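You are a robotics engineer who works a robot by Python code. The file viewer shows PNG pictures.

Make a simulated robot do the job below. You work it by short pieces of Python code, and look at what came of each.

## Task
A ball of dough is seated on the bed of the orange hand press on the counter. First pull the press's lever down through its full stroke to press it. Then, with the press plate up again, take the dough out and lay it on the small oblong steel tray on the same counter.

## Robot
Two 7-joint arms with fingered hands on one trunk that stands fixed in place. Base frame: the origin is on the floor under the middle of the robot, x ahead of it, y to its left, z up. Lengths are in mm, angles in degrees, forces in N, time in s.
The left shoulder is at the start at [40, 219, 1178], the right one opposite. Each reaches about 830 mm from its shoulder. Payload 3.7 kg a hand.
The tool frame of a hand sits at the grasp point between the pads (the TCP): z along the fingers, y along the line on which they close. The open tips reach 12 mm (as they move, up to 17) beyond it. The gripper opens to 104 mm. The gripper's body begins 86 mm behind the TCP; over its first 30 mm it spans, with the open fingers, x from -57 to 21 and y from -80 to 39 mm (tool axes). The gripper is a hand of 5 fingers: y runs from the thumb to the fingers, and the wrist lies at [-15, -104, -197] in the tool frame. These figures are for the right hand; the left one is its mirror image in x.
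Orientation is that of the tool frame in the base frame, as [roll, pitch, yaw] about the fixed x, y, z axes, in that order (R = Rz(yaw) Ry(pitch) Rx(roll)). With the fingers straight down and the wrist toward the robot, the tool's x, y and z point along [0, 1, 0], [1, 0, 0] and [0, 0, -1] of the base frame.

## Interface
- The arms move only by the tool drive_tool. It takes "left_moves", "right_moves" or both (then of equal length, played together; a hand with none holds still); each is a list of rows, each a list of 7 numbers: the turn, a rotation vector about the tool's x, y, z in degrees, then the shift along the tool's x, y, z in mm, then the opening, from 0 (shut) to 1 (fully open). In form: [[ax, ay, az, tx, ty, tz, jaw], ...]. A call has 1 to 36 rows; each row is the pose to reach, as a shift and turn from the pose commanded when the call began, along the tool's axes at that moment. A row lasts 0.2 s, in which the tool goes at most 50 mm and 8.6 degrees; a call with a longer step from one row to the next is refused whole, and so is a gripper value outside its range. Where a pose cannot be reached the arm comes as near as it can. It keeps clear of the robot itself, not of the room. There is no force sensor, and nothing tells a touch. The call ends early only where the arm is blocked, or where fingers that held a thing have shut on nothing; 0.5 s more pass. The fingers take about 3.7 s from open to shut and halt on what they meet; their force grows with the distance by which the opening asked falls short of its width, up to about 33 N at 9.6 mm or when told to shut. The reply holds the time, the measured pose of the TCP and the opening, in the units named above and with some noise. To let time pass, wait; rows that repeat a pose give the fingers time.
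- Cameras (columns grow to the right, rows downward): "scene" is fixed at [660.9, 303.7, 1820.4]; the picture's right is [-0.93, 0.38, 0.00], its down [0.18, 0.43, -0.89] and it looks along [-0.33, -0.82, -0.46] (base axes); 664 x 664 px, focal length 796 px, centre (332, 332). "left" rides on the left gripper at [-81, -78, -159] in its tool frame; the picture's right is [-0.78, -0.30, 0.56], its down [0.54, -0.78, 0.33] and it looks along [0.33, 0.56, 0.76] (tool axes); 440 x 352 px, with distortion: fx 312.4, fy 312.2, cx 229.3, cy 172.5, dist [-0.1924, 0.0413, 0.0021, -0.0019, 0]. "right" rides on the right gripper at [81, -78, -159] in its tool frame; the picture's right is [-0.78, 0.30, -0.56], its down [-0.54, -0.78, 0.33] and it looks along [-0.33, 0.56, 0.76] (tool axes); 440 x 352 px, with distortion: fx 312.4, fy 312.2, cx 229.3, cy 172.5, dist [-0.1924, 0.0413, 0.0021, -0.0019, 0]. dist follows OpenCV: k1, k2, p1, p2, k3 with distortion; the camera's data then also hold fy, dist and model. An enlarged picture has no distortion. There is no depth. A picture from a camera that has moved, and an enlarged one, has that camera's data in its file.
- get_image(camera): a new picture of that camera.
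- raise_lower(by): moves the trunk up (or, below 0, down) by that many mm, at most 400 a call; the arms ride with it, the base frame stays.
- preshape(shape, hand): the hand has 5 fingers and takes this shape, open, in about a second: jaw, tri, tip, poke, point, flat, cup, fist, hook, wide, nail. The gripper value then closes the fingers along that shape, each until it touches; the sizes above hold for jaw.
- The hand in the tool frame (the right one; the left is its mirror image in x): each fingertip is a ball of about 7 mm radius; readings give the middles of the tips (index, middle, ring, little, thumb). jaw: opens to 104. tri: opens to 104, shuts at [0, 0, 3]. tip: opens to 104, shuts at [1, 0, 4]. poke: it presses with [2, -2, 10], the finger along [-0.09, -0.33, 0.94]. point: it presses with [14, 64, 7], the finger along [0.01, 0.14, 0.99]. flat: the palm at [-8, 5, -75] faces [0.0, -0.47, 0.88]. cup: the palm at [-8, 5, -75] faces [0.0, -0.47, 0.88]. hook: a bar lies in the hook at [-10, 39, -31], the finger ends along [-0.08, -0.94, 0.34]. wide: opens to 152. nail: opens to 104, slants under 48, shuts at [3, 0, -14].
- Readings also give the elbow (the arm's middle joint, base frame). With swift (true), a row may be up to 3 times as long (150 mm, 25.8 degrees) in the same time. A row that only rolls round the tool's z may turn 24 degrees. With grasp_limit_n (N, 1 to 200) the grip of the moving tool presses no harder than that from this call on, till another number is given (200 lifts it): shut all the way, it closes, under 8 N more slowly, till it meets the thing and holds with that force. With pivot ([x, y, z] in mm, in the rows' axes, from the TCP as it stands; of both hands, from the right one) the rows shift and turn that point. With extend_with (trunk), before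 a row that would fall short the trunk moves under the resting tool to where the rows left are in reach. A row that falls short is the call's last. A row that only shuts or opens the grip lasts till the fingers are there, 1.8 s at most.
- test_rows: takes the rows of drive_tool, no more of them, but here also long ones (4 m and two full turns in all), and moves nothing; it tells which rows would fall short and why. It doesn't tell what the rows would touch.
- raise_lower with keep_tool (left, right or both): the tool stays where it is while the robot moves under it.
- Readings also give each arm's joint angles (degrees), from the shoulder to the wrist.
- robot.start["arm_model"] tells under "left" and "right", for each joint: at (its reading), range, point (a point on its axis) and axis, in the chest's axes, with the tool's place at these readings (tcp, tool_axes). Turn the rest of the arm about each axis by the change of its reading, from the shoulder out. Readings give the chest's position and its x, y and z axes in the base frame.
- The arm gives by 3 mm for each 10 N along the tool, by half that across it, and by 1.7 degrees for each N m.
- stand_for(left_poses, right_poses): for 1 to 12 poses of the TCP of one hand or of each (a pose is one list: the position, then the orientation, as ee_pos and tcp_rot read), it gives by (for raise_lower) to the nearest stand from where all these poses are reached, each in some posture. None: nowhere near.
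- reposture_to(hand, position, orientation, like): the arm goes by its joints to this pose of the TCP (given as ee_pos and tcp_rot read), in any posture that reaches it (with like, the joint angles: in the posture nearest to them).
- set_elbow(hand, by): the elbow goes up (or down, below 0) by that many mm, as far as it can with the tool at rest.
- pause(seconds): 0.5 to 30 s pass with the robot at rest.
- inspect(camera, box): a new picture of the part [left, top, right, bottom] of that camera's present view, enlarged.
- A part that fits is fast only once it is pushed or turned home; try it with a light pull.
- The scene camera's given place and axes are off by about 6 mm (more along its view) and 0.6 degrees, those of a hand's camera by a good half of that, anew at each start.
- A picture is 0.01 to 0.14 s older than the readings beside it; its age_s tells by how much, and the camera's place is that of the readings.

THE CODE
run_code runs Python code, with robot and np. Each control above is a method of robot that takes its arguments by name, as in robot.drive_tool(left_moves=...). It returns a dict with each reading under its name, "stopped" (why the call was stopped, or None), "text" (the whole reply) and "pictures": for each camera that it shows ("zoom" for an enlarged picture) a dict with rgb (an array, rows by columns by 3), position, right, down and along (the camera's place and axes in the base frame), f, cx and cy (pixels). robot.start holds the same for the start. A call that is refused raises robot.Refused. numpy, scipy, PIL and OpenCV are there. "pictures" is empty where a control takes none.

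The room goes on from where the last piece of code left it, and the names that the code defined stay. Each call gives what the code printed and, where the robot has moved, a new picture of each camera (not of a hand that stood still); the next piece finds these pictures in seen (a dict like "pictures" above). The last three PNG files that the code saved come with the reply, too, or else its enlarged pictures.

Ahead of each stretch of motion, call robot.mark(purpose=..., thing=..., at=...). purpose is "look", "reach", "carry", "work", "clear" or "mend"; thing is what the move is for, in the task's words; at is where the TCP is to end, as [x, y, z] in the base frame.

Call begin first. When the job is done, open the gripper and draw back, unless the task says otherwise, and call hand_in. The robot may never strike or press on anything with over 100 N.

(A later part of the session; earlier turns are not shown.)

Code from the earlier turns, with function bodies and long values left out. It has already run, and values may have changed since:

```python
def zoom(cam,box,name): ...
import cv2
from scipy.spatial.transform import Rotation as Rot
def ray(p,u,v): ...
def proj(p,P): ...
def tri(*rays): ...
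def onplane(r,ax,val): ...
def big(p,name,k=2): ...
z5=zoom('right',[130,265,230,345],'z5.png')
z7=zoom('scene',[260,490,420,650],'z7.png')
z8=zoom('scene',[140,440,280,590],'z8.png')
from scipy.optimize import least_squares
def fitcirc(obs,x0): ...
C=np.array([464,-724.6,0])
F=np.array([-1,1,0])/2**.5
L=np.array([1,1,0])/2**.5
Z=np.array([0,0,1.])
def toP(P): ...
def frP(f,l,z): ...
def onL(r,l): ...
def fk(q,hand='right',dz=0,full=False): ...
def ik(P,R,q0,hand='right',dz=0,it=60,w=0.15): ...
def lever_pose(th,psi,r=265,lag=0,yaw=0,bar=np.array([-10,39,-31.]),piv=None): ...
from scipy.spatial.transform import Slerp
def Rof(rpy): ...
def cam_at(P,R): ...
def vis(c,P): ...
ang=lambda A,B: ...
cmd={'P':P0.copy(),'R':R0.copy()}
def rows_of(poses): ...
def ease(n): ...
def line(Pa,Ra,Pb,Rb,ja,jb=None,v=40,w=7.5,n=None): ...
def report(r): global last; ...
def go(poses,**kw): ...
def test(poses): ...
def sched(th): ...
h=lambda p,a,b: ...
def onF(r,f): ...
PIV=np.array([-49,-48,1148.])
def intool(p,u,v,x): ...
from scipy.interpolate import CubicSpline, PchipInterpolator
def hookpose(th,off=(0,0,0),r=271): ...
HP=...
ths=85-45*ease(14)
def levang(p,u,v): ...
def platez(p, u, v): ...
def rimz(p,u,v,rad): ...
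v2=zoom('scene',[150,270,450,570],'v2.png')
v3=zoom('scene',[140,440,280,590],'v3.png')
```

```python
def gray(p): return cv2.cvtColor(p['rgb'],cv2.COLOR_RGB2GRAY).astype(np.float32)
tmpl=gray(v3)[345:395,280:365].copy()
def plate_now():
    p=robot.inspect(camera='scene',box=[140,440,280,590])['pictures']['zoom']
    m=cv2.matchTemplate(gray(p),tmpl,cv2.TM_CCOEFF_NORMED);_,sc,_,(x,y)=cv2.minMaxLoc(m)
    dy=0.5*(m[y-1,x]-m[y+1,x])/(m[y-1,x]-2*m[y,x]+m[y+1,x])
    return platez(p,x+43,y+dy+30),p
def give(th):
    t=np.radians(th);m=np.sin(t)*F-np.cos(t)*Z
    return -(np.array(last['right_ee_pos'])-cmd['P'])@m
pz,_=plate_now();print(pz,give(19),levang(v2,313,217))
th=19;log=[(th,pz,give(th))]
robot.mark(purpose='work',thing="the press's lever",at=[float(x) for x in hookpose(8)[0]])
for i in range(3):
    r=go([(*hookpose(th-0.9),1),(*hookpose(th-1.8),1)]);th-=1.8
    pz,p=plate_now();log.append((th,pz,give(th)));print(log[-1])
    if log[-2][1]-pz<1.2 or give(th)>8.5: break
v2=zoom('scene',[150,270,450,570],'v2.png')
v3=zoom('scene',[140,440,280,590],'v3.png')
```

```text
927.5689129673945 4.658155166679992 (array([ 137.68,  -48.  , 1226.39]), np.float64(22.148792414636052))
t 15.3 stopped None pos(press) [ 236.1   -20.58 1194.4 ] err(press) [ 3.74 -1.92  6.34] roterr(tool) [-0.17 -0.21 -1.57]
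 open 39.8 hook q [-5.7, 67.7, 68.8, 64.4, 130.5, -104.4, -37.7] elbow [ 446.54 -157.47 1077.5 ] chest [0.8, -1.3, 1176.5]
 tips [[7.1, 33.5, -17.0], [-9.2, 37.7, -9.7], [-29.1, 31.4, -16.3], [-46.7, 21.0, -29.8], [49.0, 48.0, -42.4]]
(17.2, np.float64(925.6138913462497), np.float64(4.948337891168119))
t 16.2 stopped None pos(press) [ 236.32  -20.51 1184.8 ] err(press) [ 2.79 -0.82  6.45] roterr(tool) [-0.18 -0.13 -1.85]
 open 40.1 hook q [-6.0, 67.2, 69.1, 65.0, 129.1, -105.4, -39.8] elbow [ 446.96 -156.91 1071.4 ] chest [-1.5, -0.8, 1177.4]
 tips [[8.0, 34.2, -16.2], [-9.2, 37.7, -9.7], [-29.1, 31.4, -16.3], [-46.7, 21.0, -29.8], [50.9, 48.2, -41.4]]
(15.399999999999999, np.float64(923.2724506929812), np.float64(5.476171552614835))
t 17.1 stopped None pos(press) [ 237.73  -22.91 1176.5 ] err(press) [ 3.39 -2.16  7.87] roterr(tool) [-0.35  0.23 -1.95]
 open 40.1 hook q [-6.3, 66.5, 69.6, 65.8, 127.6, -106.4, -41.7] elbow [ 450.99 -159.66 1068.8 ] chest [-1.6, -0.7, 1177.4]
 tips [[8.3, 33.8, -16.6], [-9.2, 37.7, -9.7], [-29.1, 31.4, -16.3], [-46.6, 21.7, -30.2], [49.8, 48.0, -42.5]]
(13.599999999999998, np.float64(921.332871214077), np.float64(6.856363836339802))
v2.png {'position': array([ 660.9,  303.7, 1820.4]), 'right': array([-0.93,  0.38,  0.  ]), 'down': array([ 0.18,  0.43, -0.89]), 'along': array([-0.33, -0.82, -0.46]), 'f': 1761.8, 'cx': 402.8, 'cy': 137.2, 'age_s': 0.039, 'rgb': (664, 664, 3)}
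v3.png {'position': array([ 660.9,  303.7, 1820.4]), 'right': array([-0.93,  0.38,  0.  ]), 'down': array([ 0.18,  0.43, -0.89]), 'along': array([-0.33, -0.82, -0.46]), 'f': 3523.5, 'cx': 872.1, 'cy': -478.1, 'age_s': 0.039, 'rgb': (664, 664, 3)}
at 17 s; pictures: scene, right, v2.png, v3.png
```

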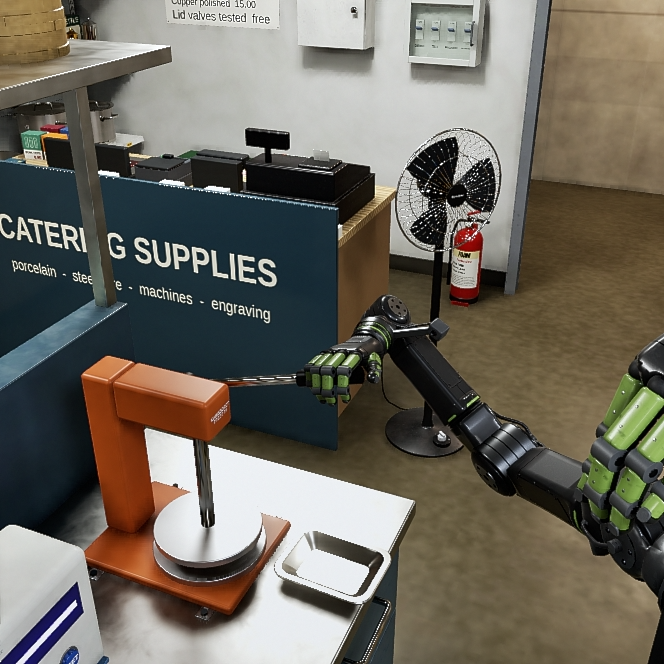

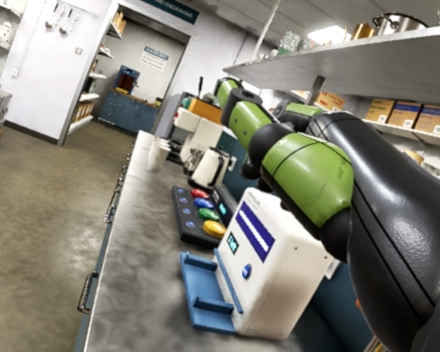

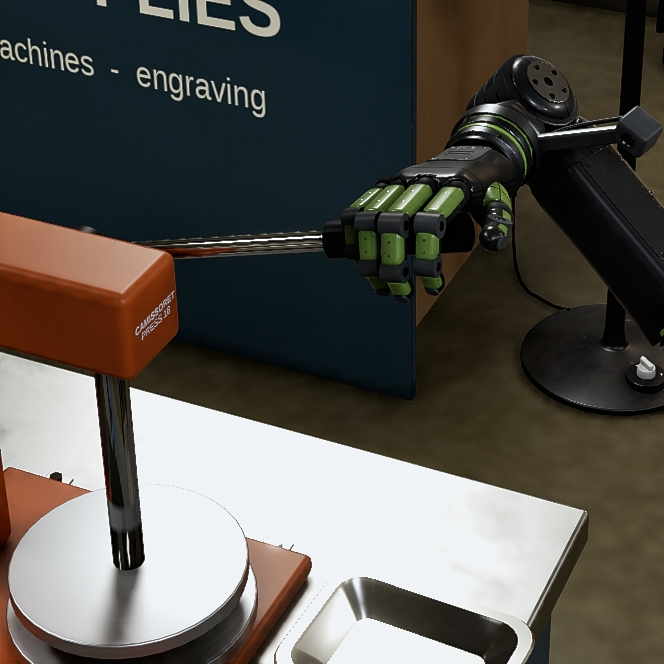

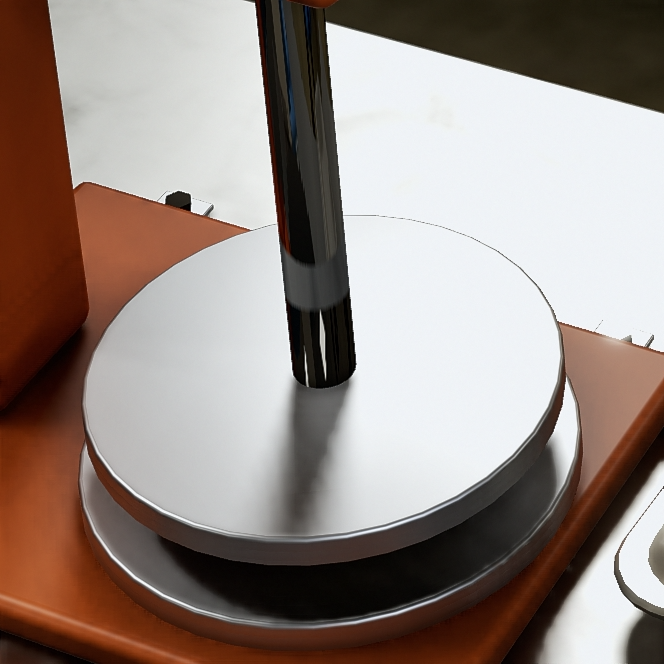

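```python
for i in range(6):
    r=go([(*hookpose(th-0.8),1),(*hookpose(th-1.6),1)]);th-=1.6
    pz,p=plate_now();log.append((th,pz,give(th)));print(log[-1])
    if log[-2][1]-pz<1.35 or give(th)>9.5 or r['stopped']: break
v2=zoom('scene',[150,270,450,570],'v2.png')
v3=zoom('scene',[140,440,280,590],'v3.png')
```

```text
t 18.0 stopped None pos(press) [ 239.85  -23.62 1168.1 ] err(press) [ 5.07 -1.91  8.12] roterr(tool) [-0.58 -0.34 -1.85]
 open 40.0 hook q [-6.6, 65.9, 70.1, 66.6, 126.1, -107.0, -43.6] elbow [ 450.14 -153.73 1064.5 ] chest [-1.8, -0.7, 1177.0]
 tips [[8.3, 32.4, -15.9], [-9.2, 37.7, -9.7], [-29.1, 31.4, -16.3], [-46.2, 20.7, -29.5], [47.9, 49.1, -42.4]]
(11.999999999999998, np.float64(919.1822043065866), np.float64(6.887310072018491))
t 18.9 stopped None pos(press) [ 239.71  -24.32 1159.  ] err(press) [ 4.76 -1.63  7.65] roterr(tool) [-0.46 -0.27 -1.9 ]
 open 39.8 hook q [-7.1, 65.1, 70.7, 68.0, 124.4, -107.4, -45.1] elbow [ 452.19 -155.07 1060.  ] chest [-2.2, -0.7, 1177.0]
 tips [[8.1, 33.9, -16.8], [-9.2, 37.7, -9.7], [-29.1, 31.4, -16.3], [-47.4, 21.2, -30.4], [50.5, 49.2, -41.4]]
(10.399999999999999, np.float64(917.391729514411), np.float64(6.670229181147272))
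t 19.7 stopped None pos(press) [ 239.5   -26.09 1152.4 ] err(press) [ 4.64 -2.4   9.67] roterr(tool) [-0.42 -0.26 -2.  ]
 open 39.8 hook q [-7.6, 64.8, 71.0, 68.3, 122.9, -108.1, -47.1] elbow [ 455.09 -155.99 1058.1 ] chest [-0.5, 0.2, 1177.1]
 tips [[7.5, 33.2, -16.6], [-9.2, 37.7, -9.7], [-29.1, 31.4, -16.3], [-46.5, 22.4, -30.9], [48.0, 48.5, -42.2]]
(8.799999999999999, np.float64(915.8303742552824), np.float64(8.84879795561913))
t 20.6 stopped None pos(press) [ 239.71  -27.29 1145.  ] err(press) [ 5.22 -2.58 10.86] roterr(tool) [-0.46 -0.17 -2.02]
 open 39.7 hook q [-13.4, 64.9, 72.6, 69.5, 124.6, -106.1, -50.3] elbow [ 464.07 -165.82 1062.8 ] chest [-1.0, -0.3, 1177.6]
 tips [[8.4, 32.1, -16.8], [-9.2, 37.7, -9.7], [-29.1, 31.4, -16.3], [-46.4, 22.0, -30.3], [49.2, 49.7, -43.0]]
(7.199999999999999, np.float64(913.9525326358183), np.float64(10.124389246998211))
v2.png {'position': array([ 660.9,  303.7, 1820.4]), 'right': array([-0.93,  0.38,  0.  ]), 'down': array([ 0.18,  0.43, -0.89]), 'along': array([-0.33, -0.82, -0.46]), 'f': 1761.8, 'cx': 402.8, 'cy': 137.2, 'age_s': 0.049, 'rgb': (664, 664, 3)}
v3.png {'position': array([ 660.9,  303.7, 1820.4]), 'right': array([-0.93,  0.38,  0.  ]), 'down': array([ 0.18,  0.43, -0.89]), 'along': array([-0.33, -0.82, -0.46]), 'f': 3523.5, 'cx': 872.1, 'cy': -478.1, 'age_s': 0.049, 'rgb': (664, 664, 3)}
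at 21 s; pictures: scene, right, v2.png, v3.png
```

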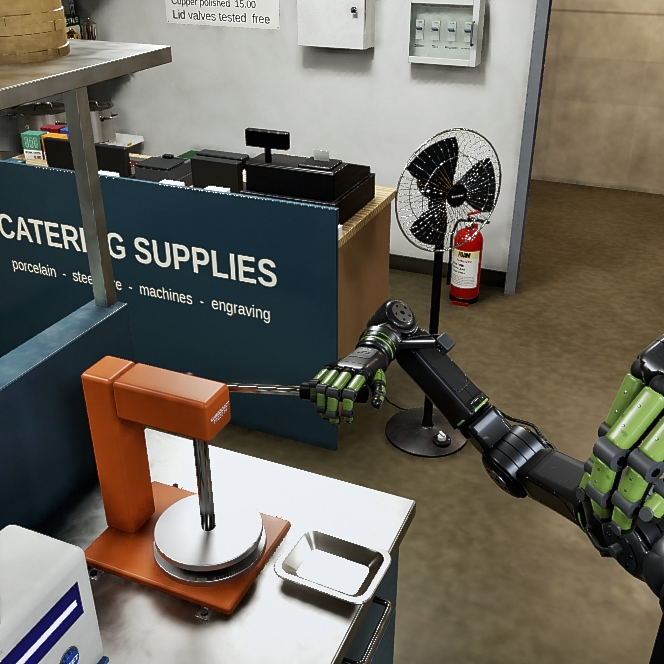

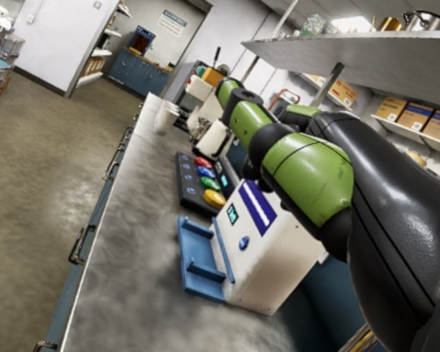

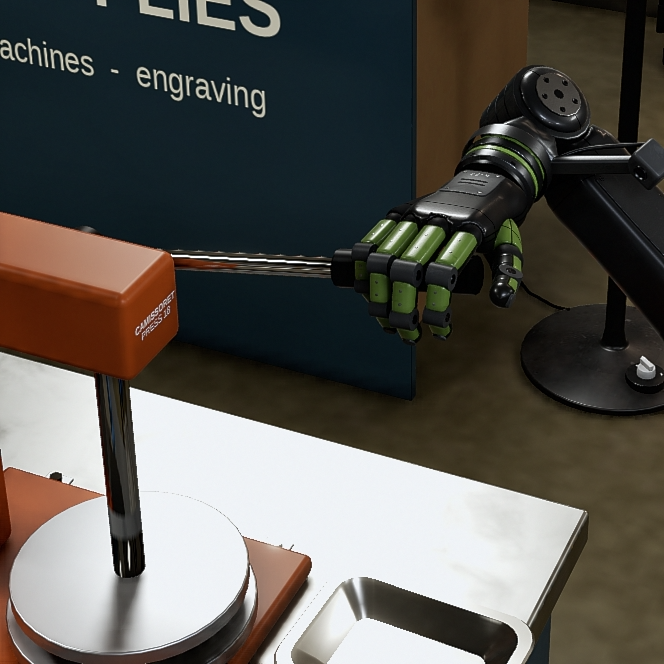

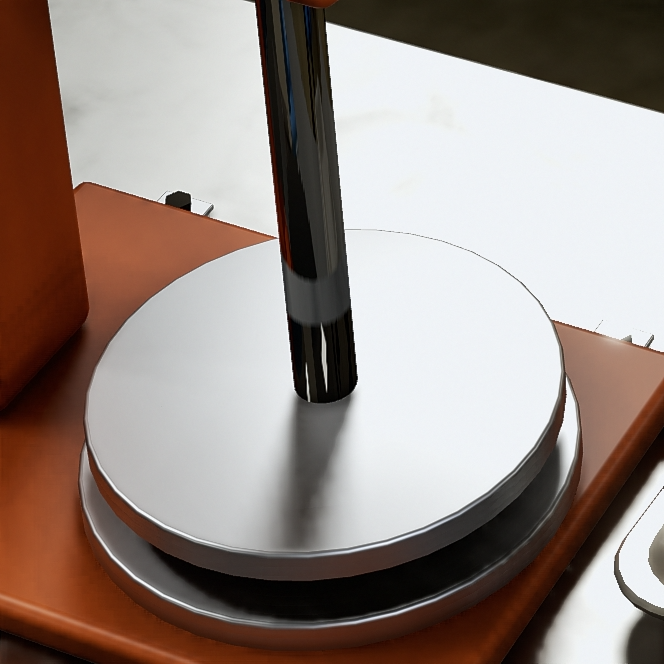

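```python
for i in range(6):
    r=go([(*hookpose(th-0.65),1),(*hookpose(th-1.3),1)]);th-=1.3
    pz,p=plate_now();log.append((th,pz,give(th)));print(log[-1])
    if log[-2][1]-pz<1.0 or give(th)>13 or r['stopped']: break
v2=zoom('scene',[150,270,450,570],'v2.png')
v3=zoom('scene',[140,440,280,590],'v3.png')
```

```text
t 21.5 stopped None pos(press) [ 239.28  -27.01 1139.2 ] err(press) [ 5.28 -1.45 12.02] roterr(tool) [-0.81 -0.18 -1.91]
 open 39.7 hook q [-13.6, 64.4, 72.8, 70.2, 123.4, -106.1, -51.5] elbow [ 464.71 -165.75 1060.8 ] chest [-1.4, 0.1, 1177.6]
 tips [[7.8, 32.8, -16.4], [-9.2, 37.7, -9.7], [-29.1, 31.4, -16.3], [-46.4, 22.0, -30.3], [49.4, 48.4, -41.2]]
(5.8999999999999995, np.float64(912.8355305262721), np.float64(11.411561881746222))
t 22.4 stopped None pos(press) [ 238.65  -28.5  1137.5 ] err(press) [ 5.27 -2.34 17.09] roterr(tool) [-0.54  0.09 -1.69]
 open 39.7 hook q [-13.8, 64.6, 73.2, 70.5, 122.5, -106.4, -52.2] elbow [ 463.44 -166.17 1058.2 ] chest [-2.7, 1.8, 1178.2]
 tips [[8.5, 34.4, -17.0], [-9.2, 37.7, -9.7], [-29.1, 31.4, -16.3], [-46.8, 20.2, -29.5], [49.5, 48.0, -42.6]]
(4.6, np.float64(912.83436630729), np.float64(16.610513501151594))
v2.png {'position': array([ 660.9,  303.7, 1820.4]), 'right': array([-0.93,  0.38,  0.  ]), 'down': array([ 0.18,  0.43, -0.89]), 'along': array([-0.33, -0.82, -0.46]), 'f': 1761.8, 'cx': 402.8, 'cy': 137.2, 'age_s': 0.022, 'rgb': (664, 664, 3)}
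v3.png {'position': array([ 660.9,  303.7, 1820.4]), 'right': array([-0.93,  0.38,  0.  ]), 'down': array([ 0.18,  0.43, -0.89]), 'along': array([-0.33, -0.82, -0.46]), 'f': 3523.5, 'cx': 872.1, 'cy': -478.1, 'age_s': 0.022, 'rgb': (664, 664, 3)}
at 22 s; pictures: scene, right, v2.png, v3.png
```

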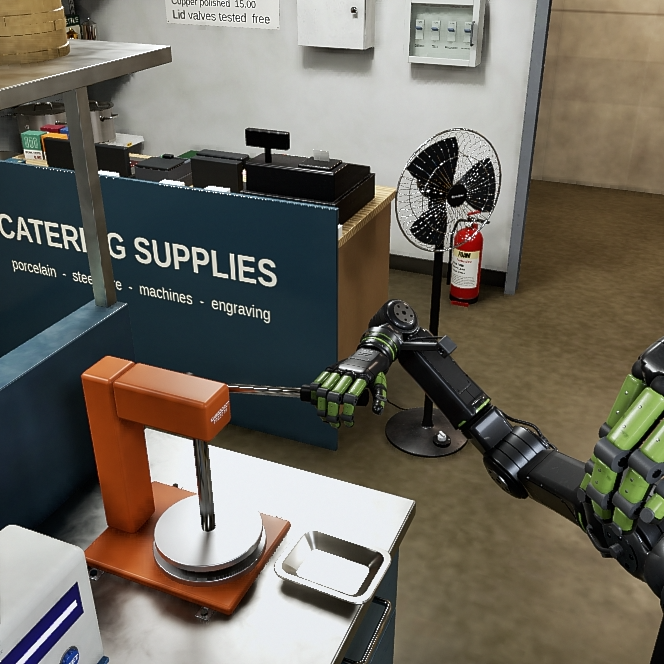

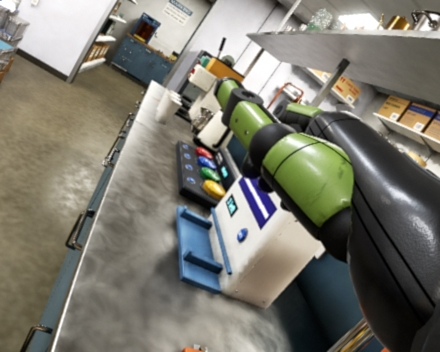

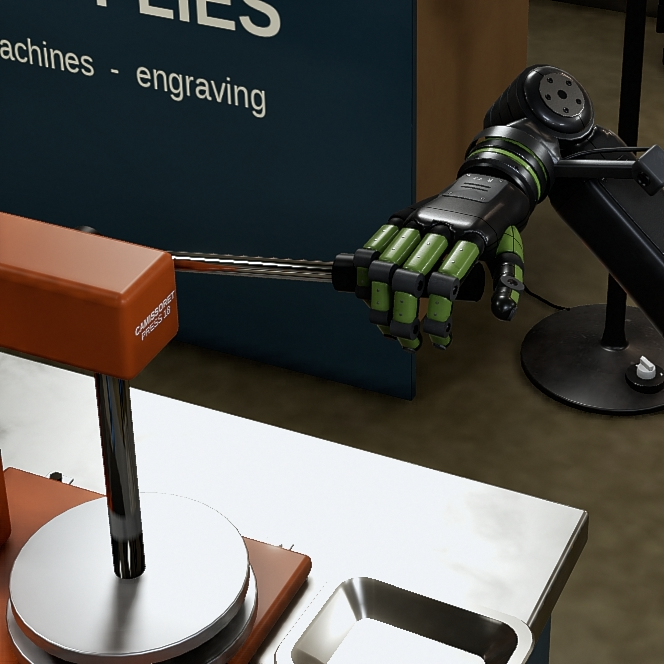

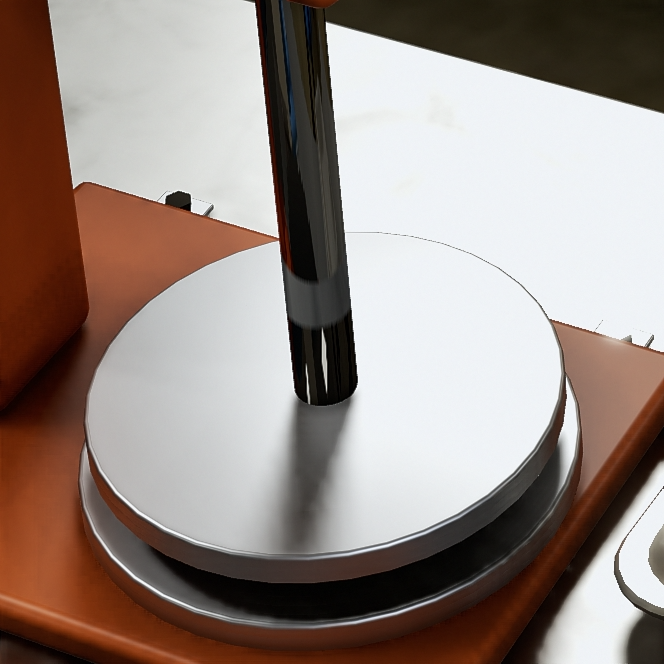

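```python
print(levang(v2,333,272))
robot.mark(purpose='work',thing="the press's lever",at=[float(x) for x in hookpose(85)[0]])
r=go([(*hookpose(t),1) for t in th+(20-th)*ease(6)]);th=20
print(plate_now()[0])
v2=zoom('scene',[150,270,450,570],'v2.png')
```

```text
(array([ 151.59,  -48.  , 1186.55]), np.float64(10.276648953129534))
t 24.2 stopped None pos(press) [ 234.34  -17.25 1208.5 ] err(press) [ 4.46 -0.16  5.39] roterr(tool) [ 1.09 -1.01 -1.19]
 open 39.8 hook q [-8.1, 69.1, 68.9, 63.9, 133.3, -101.8, -35.5] elbow [ 448.59 -159.66 1082.6 ] chest [-0.6, 0.1, 1177.6]
 tips [[8.0, 32.8, -16.7], [-9.2, 37.7, -9.7], [-29.1, 31.4, -16.3], [-45.6, 19.9, -30.1], [49.3, 48.7, -41.9]]
928.5435127858341
v2.png {'position': array([ 660.9,  303.7, 1820.4]), 'right': array([-0.93,  0.38,  0.  ]), 'down': array([ 0.18,  0.43, -0.89]), 'along': array([-0.33, -0.82, -0.46]), 'f': 1761.8, 'cx': 402.8, 'cy': 137.2, 'age_s': 0.027, 'rgb': (664, 664, 3)}
at 24 s; pictures: scene, right, v2.png
```

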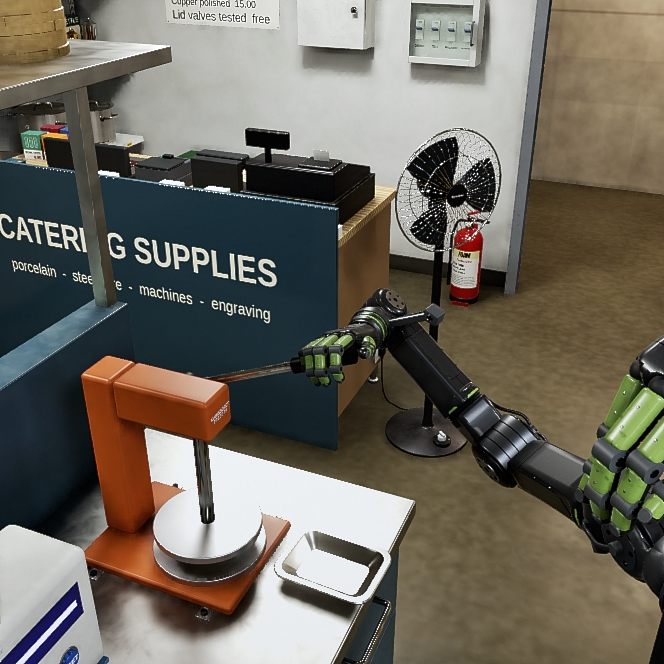

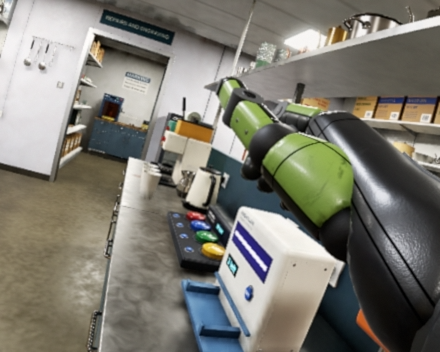

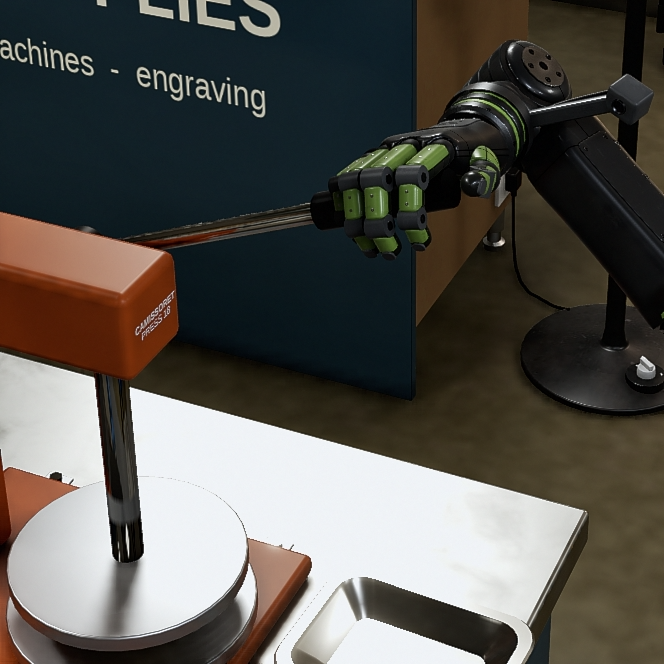

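```python
r=go([(*hookpose(t),1) for t in th+(85-th)*ease(17)]+[(*hookpose(85,(0,-7,1)),1)]);th=85
d1=zoom('scene',[140,440,280,590],'d1.png')
v1=zoom('scene',[120,150,280,310],'v1.png')
```

```text
t 28.4 stopped None pos(press) [ -23.41   -5.59 1432.3 ] err(press) [ 1.44 -2.7   0.39] roterr(tool) [0.06 0.3  0.16]
 open 40.0 hook q [-19.0, 98.3, 43.8, 50.2, 164.5, -17.7, 7.2] elbow [ 409.34 -138.1  1232.2 ] chest [1.7, -2.6, 1177.8]
 tips [[8.0, 32.8, -16.7], [-9.2, 37.7, -9.7], [-29.1, 31.4, -16.3], [-47.4, 21.9, -31.2], [49.3, 47.8, -40.7]]
d1.png {'position': array([ 660.9,  303.7, 1820.4]), 'right': array([-0.93,  0.38,  0.  ]), 'down': array([ 0.18,  0.43, -0.89]), 'along': array([-0.33, -0.82, -0.46]), 'f': 3523.5, 'cx': 872.1, 'cy': -478.1, 'age_s': 0.023, 'rgb': (664, 664, 3)}
v1.png {'position': array([ 660.9,  303.7, 1820.4]), 'right': array([-0.93,  0.38,  0.  ]), 'down': array([ 0.18,  0.43, -0.89]), 'along': array([-0.33, -0.82, -0.46]), 'f': 3303.3, 'cx': 879.8, 'cy': 755.3, 'age_s': 0.023, 'rgb': (664, 664, 3)}
at 28 s; pictures: scene, right, d1.png, v1.png
```

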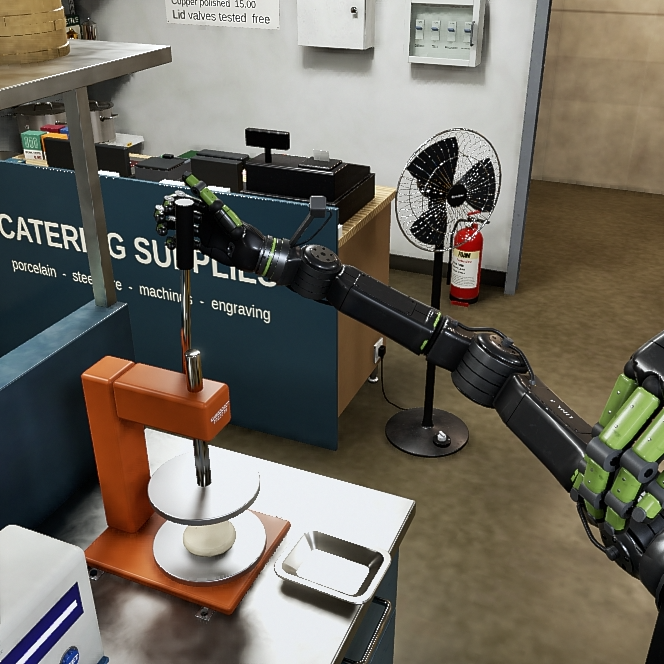

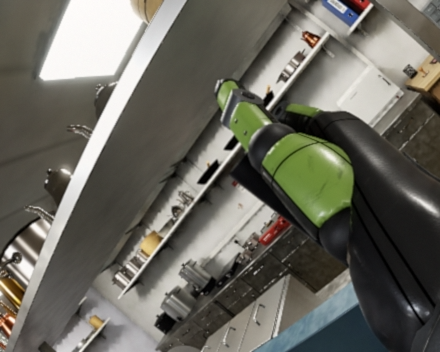

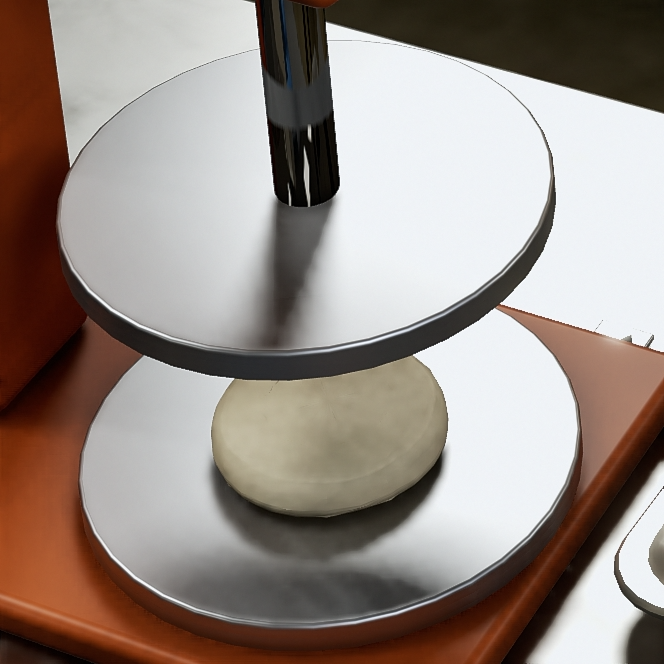

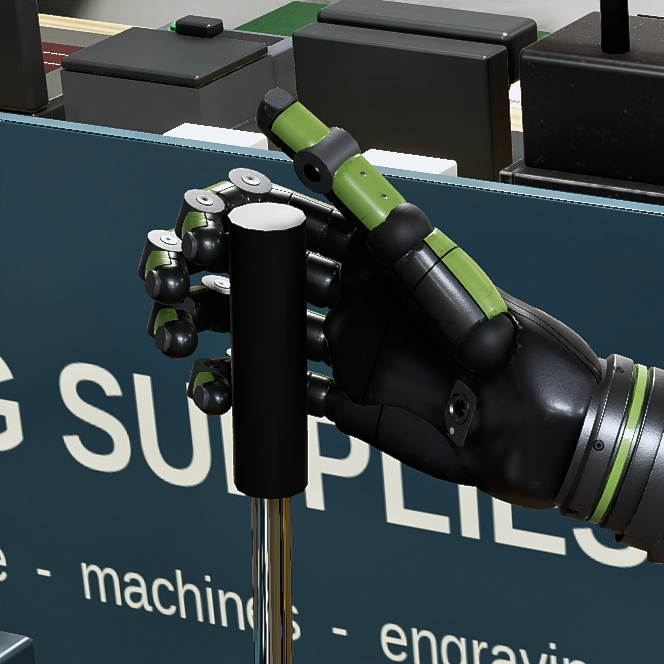

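```python
d2=zoom('scene',[170,500,250,580],'d2.png')
# tray rim: fit rounded rectangle in both views
def sdrr(p,a,b,r):
    q=np.abs(p)-[a-r,b-r]; return np.linalg.norm(np.maximum(q,0),axis=-1)+np.minimum(q.max(-1),0)-r
def fitrr(obs,x0):
    def res(x):
        out=[]
        for p,u,v in obs:
            w=toP(onplane(ray(p,u,v),2,x[2]))[:2]-x[:2];c,s=np.cos(x[6]),np.sin(x[6])
            out.append(sdrr(np.array([c*w[0]+s*w[1],-s*w[0]+c*w[1]]),x[3],x[4],x[5]))
        return out
    r=least_squares(res,x0);return r.x,np.round(r.fun,1)
outer=[(z7,*q) for q in [(60,320),(85,360),(200,402),(370,463),(410,467),(455,445),(500,370),(543,295),(535,260),(160,174),(110,237),(70,292)]]+[(z5,a/2,b/2) for a,b in [(160,290),(180,235),(230,197),(380,140),(550,76),(600,95),(635,180),(190,440),(230,600),(285,643),(350,622),(460,566)]]
inner=[(z7,*q) for q in [(90,315),(110,343),(220,385),(370,439),(425,433),(470,365),(514,290),(495,257),(360,208),(235,170),(185,178),(140,238)]]+[(z5,a/2,b/2) for a,b in [(198,300),(230,240),(380,180),(550,112),(595,135),(625,230),(225,440),(265,575),(305,598),(400,560)]]
floor=[(z7,*q) for q in [(152,342),(165,361),(185,288),(215,252),(240,247),(340,281),(440,317),(453,335),(425,385),(395,430),(372,433),(270,399)]]+[(z5,a/2,b/2) for a,b in [(247,320),(265,290),(380,240),(505,187),(530,205),(555,290),(265,410),(290,495),(315,505),(400,465)]]
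for o,x0 in((outer,[208,-42,885,85,68,25,0]),(inner,[208,-42,885,72,55,15,0]),(floor,[208,-42,855,52,35,10,0])): print(fitrr(o,x0))
```

```text
d2.png {'position': array([ 660.9,  303.7, 1820.4]), 'right': array([-0.93,  0.38,  0.  ]), 'down': array([ 0.18,  0.43, -0.89]), 'along': array([-0.33, -0.82, -0.46]), 'f': 6606.6, 'cx': 1344.6, 'cy': -1394.4, 'age_s': 0.023, 'rgb': (664, 664, 3)}
(array([208.8 , -39.21, 878.08,  84.98,  65.48,  27.63,   0.05]), array([ 0.3,  0.7,  0.2, -0.2, -0.2, -0.8, -0.8, -0.3,  0.4,  0.5,  1.3,
        0.8,  0.3,  0.3,  0.3, -0.1, -0.2, -1.4, -1.8,  0.5,  0.7,  0.4,
       -0.6, -0.1]))
(array([208.43, -39.99, 878.4 ,  74.46,  55.13,  21.23,   0.05]), array([ 0.4,  0. ,  0.5,  0.3, -0.4, -1.2, -0.3, -0.1,  1.1, -0.4,  1.1,
        0.1,  0.5,  0.1, -0.8, -0.1, -0.6, -0.8,  1.3,  0.3, -0.5, -0.5]))
(array([208.3 , -39.9 , 857.4 ,  53.95,  34.43,  11.23,   0.05]), array([ 0.6,  0.6,  1.5,  0.8,  0.9,  0.6, -0.3, -0.1, -0.1,  0.2, -0.2,
        0.7, -0.1, -0.6, -0.4, -0.1, -1.7, -1.4,  0.6,  0.1, -0.6, -0.9]))
at 28 s; pictures: d2.png
```

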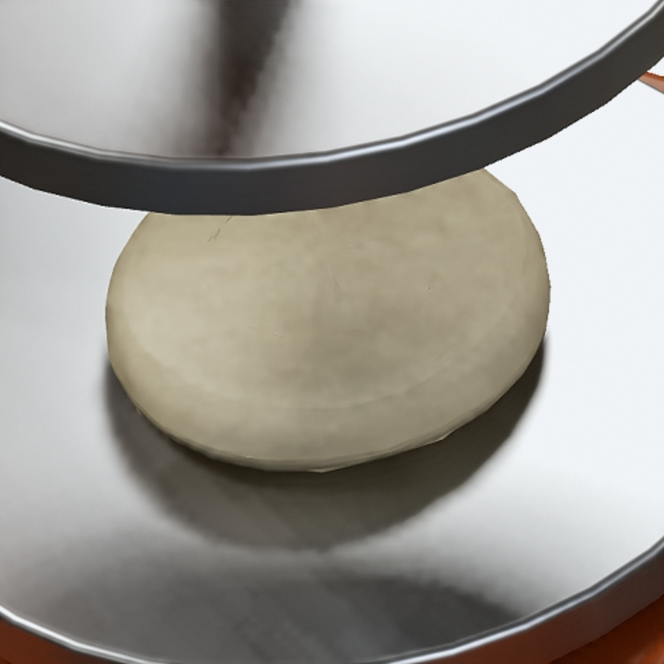

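```python
sil=[(147,214),(122,253),(108,295),(107,335),(118,380),(142,412),(180,443),(240,465),(320,471),(390,455),(447,436),(505,395),(540,340),(550,290),(541,240),(515,195),(485,169)]
def res(x):
    out=[]
    for u,v in sil:
        o,d=ray(d2,u,v);t=np.linspace(1320,1480,321);W=o+np.outer(t,d)-frP(x[0],0,x[1])
        rr=np.maximum(np.linalg.norm(W[:,:2],axis=1)-(x[2]-x[3]),0);out.append(np.min(np.hypot(rr,W[:,2]))-x[3])
    return out
r_=least_squares(res,[0,895,47,9],diff_step=None);print(r_.x,r_.fun.round(1))
for q in [(135,345),(200,388),(300,408),(400,395),(480,350),(520,290),(520,240)]:
    print([np.linalg.norm(toP(onplane(ray(d2,*q),2,z))[:2]-[-1,0]).round(1) for z in(900,903,906,909)])
# hand outline from v1 (palm view), on the hand's mid-plane
Pm=np.array(last['right_ee_pos']);Rm=Rof(last['right_tcp_rot'])
print(proj(v1,np.array(last['right_fingertips'])@Rm.T+Pm))
n_=np.array([0,-.47,.88]);p_=np.array([0,31,-81.])
def mid(p,u,v,off=0):
    o,d=ray(p,u,v);o=Rm.T@(o-Pm);d=Rm.T@d;return o+d*(((p_-o)@n_+off)/(d@n_))
for n,q in [('top1',(500,295)),('top2',(560,328)),('top3',(598,360)),('flange top',(615,356)),('flange bot',(565,512)),('bot1',(530,508)),('bot2',(460,482)),('bot3',(390,456)),('bot4',(335,422))]:
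    print(n,mid(v1,q[0]+0,q[1]+16,-6))
```

```text
[ -0.6  894.05  44.75  10.07] [ 0.4 -0.  -0.2 -0.3  0.2  0.   0.2  0.  -0.1 -0.8  0.1  0.6  0.3 -0.1
 -0.3 -0.1 -0. ]
[np.float64(40.5), np.float64(41.6), np.float64(42.9), np.float64(44.5)]
[np.float64(38.3), np.float64(40.7), np.float64(43.2), np.float64(45.9)]
[np.float64(38.1), np.float64(41.3), np.float64(44.6), np.float64(47.8)]
[np.float64(39.6), np.float64(42.8), np.float64(45.9), np.float64(49.1)]
[np.float64(40.3), np.float64(42.6), np.float64(45.0), np.float64(47.6)]
[np.float64(40.3), np.float64(41.3), np.float64(42.6), np.float64(44.1)]
[np.float64(39.8), np.float64(39.6), np.float64(39.7), np.float64(40.0)]
[[208.76 264.16]
 [171.32 299.87]
 [181.85 358.91]
 [218.23 417.46]
 [280.11 137.56]]
top1 [  15.63   -9.74 -109.58]
top2 [  15.79  -31.83 -121.38]
top3 [  12.1   -47.   -129.48]
flange top [  16.7   -51.69 -131.98]
flange bot [ -47.56  -54.44 -133.45]
bot1 [ -53.27  -43.09 -127.39]
bot2 [ -58.28  -18.05 -114.02]
bot3 [ -63.34    7.28 -100.49]
bot4 [-62.38  28.87 -88.95]
at 28 s; pictures: none, as the robot has not moved
```

```python
def seg(a,b,ra,rb,n=5): return [list(np.array(a)+(np.array(b)-np.array(a))*t)+[ra+(rb-ra)*t] for t in np.linspace(0,1,n)]
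def handmodel(op=104):
    c=(104-op)/2
    tips=np.array([[6.3,58.7-c,3],[-10.7,59-c,4],[-28,59.5-c,0],[-43,57-c*.9,-19+c*.13],[0,-59.3+c,2]])
    H=[]
    for tip,dip,pip,mcp in [(tips[0],(7,53-c*.7,-14),(8,45-c*.2,-38),(8,31,-81)),(tips[1],(-10,58-c*.7,-14),(-10,54-c*.2,-39),(-10,31,-81)),(tips[2],(-28,55-c*.7,-17),(-28,47-c*.2,-41),(-28,26,-82)),(tips[3],(-44,49-c*.7,-35),(-45,40-c*.2,-54),(-46,17,-82))]:
        H+=seg(tip,dip,7,8.5,3)[1:]+seg(dip,pip,8.5,9.5,3)+seg(pip,mcp,9.5,10,4)
    H+=seg(tips[4],(3,-55+c*.8,-21),7,10,3)[1:]+seg((3,-55+c*.8,-21),(7,-48+c*.4,-55),10,11,4)+seg((7,-48+c*.4,-55),(9,-34,-95),13,15,5)
    H+=seg((5,20,-88),(0,-35,-118),13,20)+seg((-48,15,-88),(-36,-38,-118),11,18)+seg((-20,20,-88),(-16,-38,-118),14,24)
    H+=seg((-15,-58,-136),(-15,-104,-197),36,48)+seg((15,-65,-145),(81,-78,-159),8,8)+[[85,-85,-168,26]]
    return tips,np.array(H)
def sdcyl(W,rad,z0,z1):
    a=np.hypot(W[:,0],W[:,1])-rad;b=np.abs(W[:,2]-(z0+z1)/2)-(z1-z0)/2
    return np.hypot(np.maximum(a,0),np.maximum(b,0))+np.minimum(np.maximum(a,b),0)
def sdbox(W,lo,hi):
    lo=np.array(lo);hi=np.array(hi);q=np.abs(W-(lo+hi)/2)-(hi-lo)/2
    return np.linalg.norm(np.maximum(q,0),axis=1)+np.minimum(q.max(1),0)
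from scipy.spatial import cKDTree
g=np.array(np.meshgrid(np.arange(-86,87,1.),np.arange(-67,68,1.))).reshape(2,-1).T
g=g[sdrr(g,85,65.5,27.6)<=0];zz=857.4+21*np.clip(sdrr(g,54,34.5,11)/20.5,0,1)
ct,st=np.cos(.05),np.sin(.05);TR=np.c_[208.4+ct*g[:,0]-st*g[:,1],-39.8+st*g[:,0]+ct*g[:,1],zz];TT=cKDTree(TR)
def toPs(W): W=W-C;return np.c_[W@F,W@L,W[:,2]]
def clear(P,R,H):
    W=toPs(H[:,:3]@R.T+P);r=H[:,3]
    V=W-PIV;u=np.array([np.cos(np.radians(85)),0,np.sin(np.radians(85))]);a=np.clip(V@u,0,310)
    return {k:round(float((v-r).min()),1) for k,v in dict(plate=sdcyl(W,90,994,1008),bed=sdcyl(W,95,873,885),base=sdbox(W,(-185,-115,854),(103,115,875)),col=sdbox(W,(-190,-38,854),(-115,38,1190)),head=sdbox(W,(-130,-35,1117),(42,35,1186)),lever=np.linalg.norm(V-np.outer(a,u),axis=1)-14,tray=TT.query(W)[0]).items()}
def Rgrasp(az,p,roll):
    a,p,ro=np.radians([az,p,roll]);hh=L*np.cos(a)-F*np.sin(a)
    z=hh*np.cos(p)-Z*np.sin(p);x=hh*np.sin(p)+Z*np.cos(p)
    return Rot.from_rotvec(-hh*ro).as_matrix()@np.c_[x,np.cross(z,x),z]
def circ3(T):
    A=2*(T[1:]-T[0]);b=(T[1:]**2).sum(1)-(T[0]**2).sum();c=np.linalg.solve(A,b);return c,np.linalg.norm(T[0]-c)
from scipy.optimize import brentq
D0=frP(-0.5,0,893.5)
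for p in (25,30,34,38,42,46):
    tips,H=handmodel(85)
    ro=brentq(lambda ro:((tips[2]-tips[4])@Rgrasp(20,p,ro).T)[2],-30,30)
    R=Rgrasp(20,p,ro);T=tips@R.T
    c=(T[4]+(T[2]*.6+T[3]*.4))/2
    P=D0-c;P[2]=893.5-T[:,2].min()
    W=toPs(T+P)
    print(p,round(ro,1),toP(P),'z',W[:,2],'rad',np.hypot(W[:,0],W[:,1]),'ang',np.degrees(np.arctan2(W[:,1],W[:,0])).round(),clear(P,R,H))
for az in (0,15,30,45):
  for dz in (0,-100,-200):
    R=Rgrasp(az,34,12);P=D0+R@np.array([17,0,3]);k=ik(P,R,[20,70,40,60,110,-70,10],dz=dz,it=100);pts=fk(k[0],dz=dz,full=True)[2]
    print(az,dz,k[0].round(),round(k[1]),round(k[3]),toP(pts[3]).round(),toP(pts[5]).round())
```

```text
25 13.8 [ -0.73  10.03 912.49] z [928.55 913.25 899.78 893.5  899.78] rad [46.48 48.84 51.91 57.36 52.18] ang [-179. -170. -158. -135.   33.] {'plate': 22.3, 'bed': 3.1, 'base': 13.1, 'col': 61.9, 'head': 111.0, 'lever': 171.8, 'tray': 27.7}
30 13.1 [ -1.49  11.04 910.12] z [925.14 910.38 897.85 893.5  897.85] rad [47.64 49.22 51.92 57.46 52.2 ] ang [ 180. -171. -157. -133.   34.] {'plate': 15.6, 'bed': 3.8, 'base': 13.8, 'col': 61.5, 'head': 100.6, 'lever': 168.0, 'tray': 38.1}
34 12.5 [ -2.1   11.79 908.13] z [922.23 907.99 896.28 893.5  896.28] rad [48.59 49.52 51.92 57.52 52.21] ang [ 179. -171. -156. -132.   35.] {'plate': 10.6, 'bed': 4.4, 'base': 14.4, 'col': 61.1, 'head': 93.1, 'lever': 165.4, 'tray': 45.7}
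38 11.8 [ -2.69  12.48 906.06] z [919.17 905.51 894.68 893.5  894.68] rad [49.53 49.8  51.92 57.55 52.21] ang [ 178. -171. -155. -131.   36.] {'plate': 4.5, 'bed': 4.9, 'base': 14.9, 'col': 60.7, 'head': 86.0, 'lever': 163.1, 'tray': 52.6}
42 11.0 [ -3.27  13.12 904.35] z [916.39 903.4  893.5  893.93 893.5 ] rad [50.45 50.07 51.91 57.55 52.22] ang [ 177. -171. -154. -130.   37.] {'plate': -1.1, 'bed': 5.9, 'base': 15.9, 'col': 60.3, 'head': 78.6, 'lever': 160.7, 'tray': 59.8}
46 10.2 [ -3.82  13.69 903.76] z [914.68 902.41 893.5  895.55 893.5 ] rad [51.33 50.31 51.91 57.52 52.22] ang [ 176. -171. -153. -130.   37.] {'plate': -7.1, 'bed': 6.6, 'base': 16.6, 'col': 59.9, 'head': 70.6, 'lever': 157.2, 'tray': 67.9}
0 0 [ 34.  55.  43.  20.  81. -64. -32.] 0 18 [ 391.  -55. 1044.] [ 125. -160.  980.]
0 -100 [ 25.  58.  38.  43.  84. -65.  -9.] 0 41 [404. -80. 941.] [ 125. -160.  980.]
0 -200 [ 29.  67.  29.  48.  87. -67.   3.] 0 46 [ 396. -101.  886.] [ 125. -160.  980.]
15 0 [ 14.  44.  46.  54.  76. -47.  -4.] 0 52 [448. -59. 968.] [ 162. -122.  980.]
15 -100 [  8.  53.  42.  65.  74. -48.  17.] 0 63 [444. -99. 901.] [ 162. -122.  980.]
15 -200 [  7.  65.  39.  69.  75. -52.  30.] 0 63 [ 428. -127.  856.] [ 162. -122.  980.]
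30 0 [  5.  40.  41.  69.  52. -32.  31.] 0 63 [479. -67. 945.] [188. -76. 980.]
30 -100 [  2.  49.  40.  79.  46. -41.  50.] 0 65 [ 463. -102.  882.] [188. -76. 980.]
30 -200 [  1.  62.  40.  82.  49. -49.  61.] 0 62 [ 441. -132.  841.] [188. -76. 980.]
45 0 [ 12.  29.  44.  77.  14. -34.  56.] 0 52 [487. -10. 917.] [201. -25. 980.]
45 -100 [ 11.  40.  39.  86.  14. -48.  69.] 0 58 [463. -53. 851.] [201. -25. 980.]
45 -200 [  9.  57.  33.  89.  22. -58.  81.] 0 55 [ 434. -105.  820.] [201. -25. 980.]
at 28 s; pictures: none, as the robot has not moved
```

```python
Rd=Rgrasp(17,35,13.3)
tips,H=handmodel(85);T=tips@Rd.T
Pd=D0-(T[4]+(T[2]*.55+T[3]*.45))/2;Pd[2]=893-T[:,2].min()
print(toP(Pd),toPs(T+Pd))
hh=L*np.cos(np.radians(17))-F*np.sin(np.radians(17))
Ppre=Pd-hh*135+Z*45
print(toP(Ppre))
tipsO,HO=handmodel(104);HOall=np.r_[HO,np.c_[tipsO,[7]*5]]
HK=np.r_[np.c_[HP,[8]*len(HP)],HO[-26:]]
way=np.array([cmd['P'],hookpose(85,(0,-19,6))[0],hookpose(85,(0,-27,27))[0],frP(-10,-68,1420),frP(35,-122,1360),frP(55,-140,1180),frP(50,-135,1020),Ppre])
tt=[0,2,4,6,9,14,19,23];cs=PchipInterpolator(tt,way);sl=Slerp([0,1],Rot.from_matrix([cmd['R'],Rd]))
e=np.r_[np.zeros(5),ease(18)]
path=[(cs(i+1),sl(min(e[i],1)).as_matrix(),1) for i in range(23)]
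for P,R,j in path: print(toP(P).round(),clear(P,R,HK))
print(np.linalg.norm(np.diff([p[0] for p in path],axis=0),axis=1).max(),clear(Ppre,Rd,HOall))
test(path+[(Pd,Rd,1)])
```

```text
[ -1.61  12.65 906.22] [[-48.42   4.69 920.88]
 [-49.27  -4.91 906.84]
 [-48.49 -18.48 895.4 ]
 [-40.74 -40.32 893.  ]
 [ 44.01  28.31 893.64]]
[  37.86 -116.45  951.22]
[ -29.   -8. 1434.] {'plate': 302.7, 'bed': 421.1, 'base': 423.2, 'col': 200.7, 'head': 157.3, 'lever': 3.8, 'tray': 419.1}
[ -33.  -13. 1434.] {'plate': 303.6, 'bed': 421.9, 'base': 423.7, 'col': 200.8, 'head': 158.8, 'lever': 6.5, 'tray': 420.0}
[ -34.  -22. 1433.] {'plate': 304.6, 'bed': 422.4, 'base': 423.4, 'col': 200.4, 'head': 162.1, 'lever': 8.1, 'tray': 420.0}
[ -30.  -35. 1432.] {'plate': 306.6, 'bed': 423.3, 'base': 422.8, 'col': 201.0, 'head': 167.7, 'lever': 9.9, 'tray': 419.3}
[ -22.  -50. 1427.] {'plate': 308.7, 'bed': 423.6, 'base': 420.9, 'col': 202.4, 'head': 174.6, 'lever': 15.1, 'tray': 416.9}
[ -10.  -68. 1420.] {'plate': 315.1, 'bed': 427.3, 'base': 421.7, 'col': 205.3, 'head': 184.6, 'lever': 26.3, 'tray': 416.7}
[   6.  -88. 1406.] {'plate': 320.9, 'bed': 429.5, 'base': 420.2, 'col': 208.4, 'head': 189.7, 'lever': 44.0, 'tray': 413.5}
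[  23. -109. 1385.] {'plate': 322.5, 'bed': 428.8, 'base': 415.4, 'col': 211.8, 'head': 183.4, 'lever': 66.6, 'tray': 406.1}
[  35. -122. 1360.] {'plate': 310.8, 'bed': 423.0, 'base': 407.3, 'col': 211.3, 'head': 174.3, 'lever': 82.8, 'tray': 395.7}
[  41. -128. 1331.] {'plate': 285.6, 'bed': 404.5, 'base': 393.6, 'col': 205.0, 'head': 161.0, 'lever': 91.3, 'tray': 380.3}
[  47. -133. 1295.] {'plate': 255.1, 'bed': 372.3, 'base': 372.9, 'col': 194.8, 'head': 148.2, 'lever': 99.1, 'tray': 359.8}
[  51. -137. 1256.] {'plate': 222.6, 'bed': 337.4, 'base': 342.0, 'col': 186.1, 'head': 135.0, 'lever': 105.6, 'tray': 337.0}
[  54. -139. 1216.] {'plate': 191.2, 'bed': 302.7, 'base': 306.2, 'col': 179.6, 'head': 126.0, 'lever': 110.4, 'tray': 313.8}
[  55. -140. 1180.] {'plate': 163.8, 'bed': 271.1, 'base': 273.4, 'col': 178.4, 'head': 121.1, 'lever': 113.0, 'tray': 289.1}
[  55. -140. 1145.] {'plate': 139.7, 'bed': 241.2, 'base': 242.4, 'col': 177.8, 'head': 119.0, 'lever': 113.9, 'tray': 261.0}
[  54. -139. 1110.] {'plate': 115.3, 'bed': 211.5, 'base': 211.2, 'col': 176.6, 'head': 117.2, 'lever': 116.3, 'tray': 232.7}
[  53. -138. 1076.] {'plate': 94.0, 'bed': 183.8, 'base': 181.8, 'col': 174.8, 'head': 116.6, 'lever': 119.2, 'tray': 206.9}
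[  52. -137. 1045.] {'plate': 75.7, 'bed': 159.8, 'base': 155.9, 'col': 172.4, 'head': 122.3, 'lever': 121.1, 'tray': 185.3}
[  50. -135. 1020.] {'plate': 64.2, 'bed': 139.2, 'base': 135.2, 'col': 169.6, 'head': 119.8, 'lever': 123.0, 'tray': 169.1}
[  48. -132.  999.] {'plate': 54.6, 'bed': 121.0, 'base': 118.0, 'col': 164.9, 'head': 120.1, 'lever': 126.4, 'tray': 156.6}
[  45. -128.  980.] {'plate': 47.8, 'bed': 104.1, 'base': 100.6, 'col': 158.6, 'head': 121.7, 'lever': 130.4, 'tray': 146.2}
[  42. -123.  964.] {'plate': 41.9, 'bed': 88.8, 'base': 84.5, 'col': 151.3, 'head': 124.1, 'lever': 134.4, 'tray': 136.4}
[  38. -116.  951.] {'plate': 38.7, 'bed': 75.8, 'base': 71.1, 'col': 143.7, 'head': 126.3, 'lever': 137.7, 'tray': 124.6}
39.54163379963659 {'plate': 39.3, 'bed': 58.0, 'base': 54.5, 'col': 124.9, 'head': 164.3, 'lever': 175.2, 'tray': 61.1}
every row is in reach
right fingertips at the last pose, as now bent (base frame): [[478.0, -747.0, 930.0], [478.0, -757.0, 912.0], [462.0, -761.0, 899.0], [439.0, -766.0, 891.0], [483.0, -749.0, 979.0]]
at 28 s; pictures: scene
```

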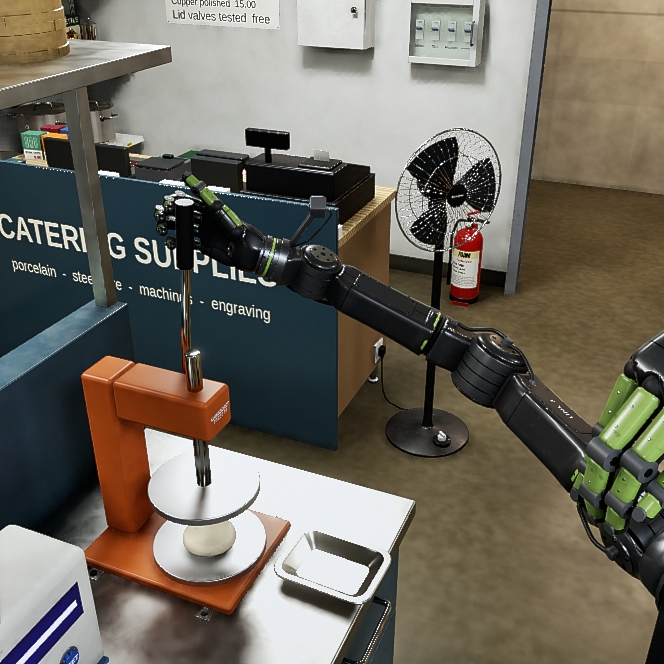

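```python
down=[(cs(9+14*t),sl(min(1,float(np.interp(9+14*t,np.arange(1,24),e)))).as_matrix(),1) for t in np.r_[0.035,0.09,np.linspace(0.16,1,13)]]
mc=min(min(clear(P,R,HOall).values()) for P,R,j in path[8:9]+down);print(mc);assert mc>25
robot.mark(purpose='clear',thing="the press's lever",at=[float(x) for x in path[8][0]])
r=go(path[:9])
assert not r['stopped']
robot.mark(purpose='reach',thing="the dough",at=[float(x) for x in Pd])
r=robot.preshape(shape='jaw',hand='right');report(r)
r=go(down)
e1=zoom('scene',[140,400,360,620],'e1.png')
```

```text
39.1
t 30.8 stopped None pos(press) [  37.26 -122.26 1361.2 ] err(press) [ 2.26 -0.26  1.2 ] roterr(tool) [-0.17  0.14 -0.08]
 open 40.0 hook q [-11.6, 78.7, 73.4, 56.2, 108.5, -45.6, 28.4] elbow [ 435.93 -167.51 1132.  ] chest [1.3, -2.5, 1177.8]
 tips [[8.0, 32.8, -16.7], [-9.2, 37.7, -9.7], [-29.1, 31.4, -16.3], [-47.4, 21.9, -31.2], [49.3, 47.8, -40.7]]
t 31.7 stopped None pos(press) [  37.19 -122.9  1360.9 ] err(press) [ 2.19 -0.9   0.9 ] roterr(tool) [-0.17  0.14 -0.08]
 open 96.8 jaw q [-11.5, 78.7, 73.3, 56.0, 108.6, -45.7, 28.1] elbow [ 435.93 -167.51 1132.  ] chest [-0.3, -3.6, 1177.9]
 tips [[5.3, 57.1, 3.0], [-11.2, 59.6, 3.7], [-28.2, 57.5, 1.3], [-44.1, 54.0, -17.9], [4.3, -56.5, 3.0]]
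t 35.9 stopped None pos(press) [  39.03 -116.53  952.4 ] err(press) [ 1.17 -0.08  1.18] roterr(tool) [ 0.01  0.15 -0.27]
 open 104.0 jaw q [-10.7, 53.4, 58.3, 55.4, 94.1, -49.9, -6.1] elbow [ 485.   -147.43 1004.4 ] chest [-0.2, -3.4, 1178.1]
 tips [[6.0, 59.3, 2.7], [-11.2, 59.6, 3.7], [-27.8, 59.5, -1.0], [-42.9, 57.3, -18.8], [1.1, -60.3, 2.1]]
e1.png {'position': array([ 660.9,  303.7, 1820.4]), 'right': array([-0.93,  0.38,  0.  ]), 'down': array([ 0.18,  0.43, -0.89]), 'along': array([-0.33, -0.82, -0.46]), 'f': 2402.4, 'cx': 579.5, 'cy': -205.2, 'age_s': 0.042, 'rgb': (664, 664, 3)}
at 36 s; pictures: scene, right, e1.png
```

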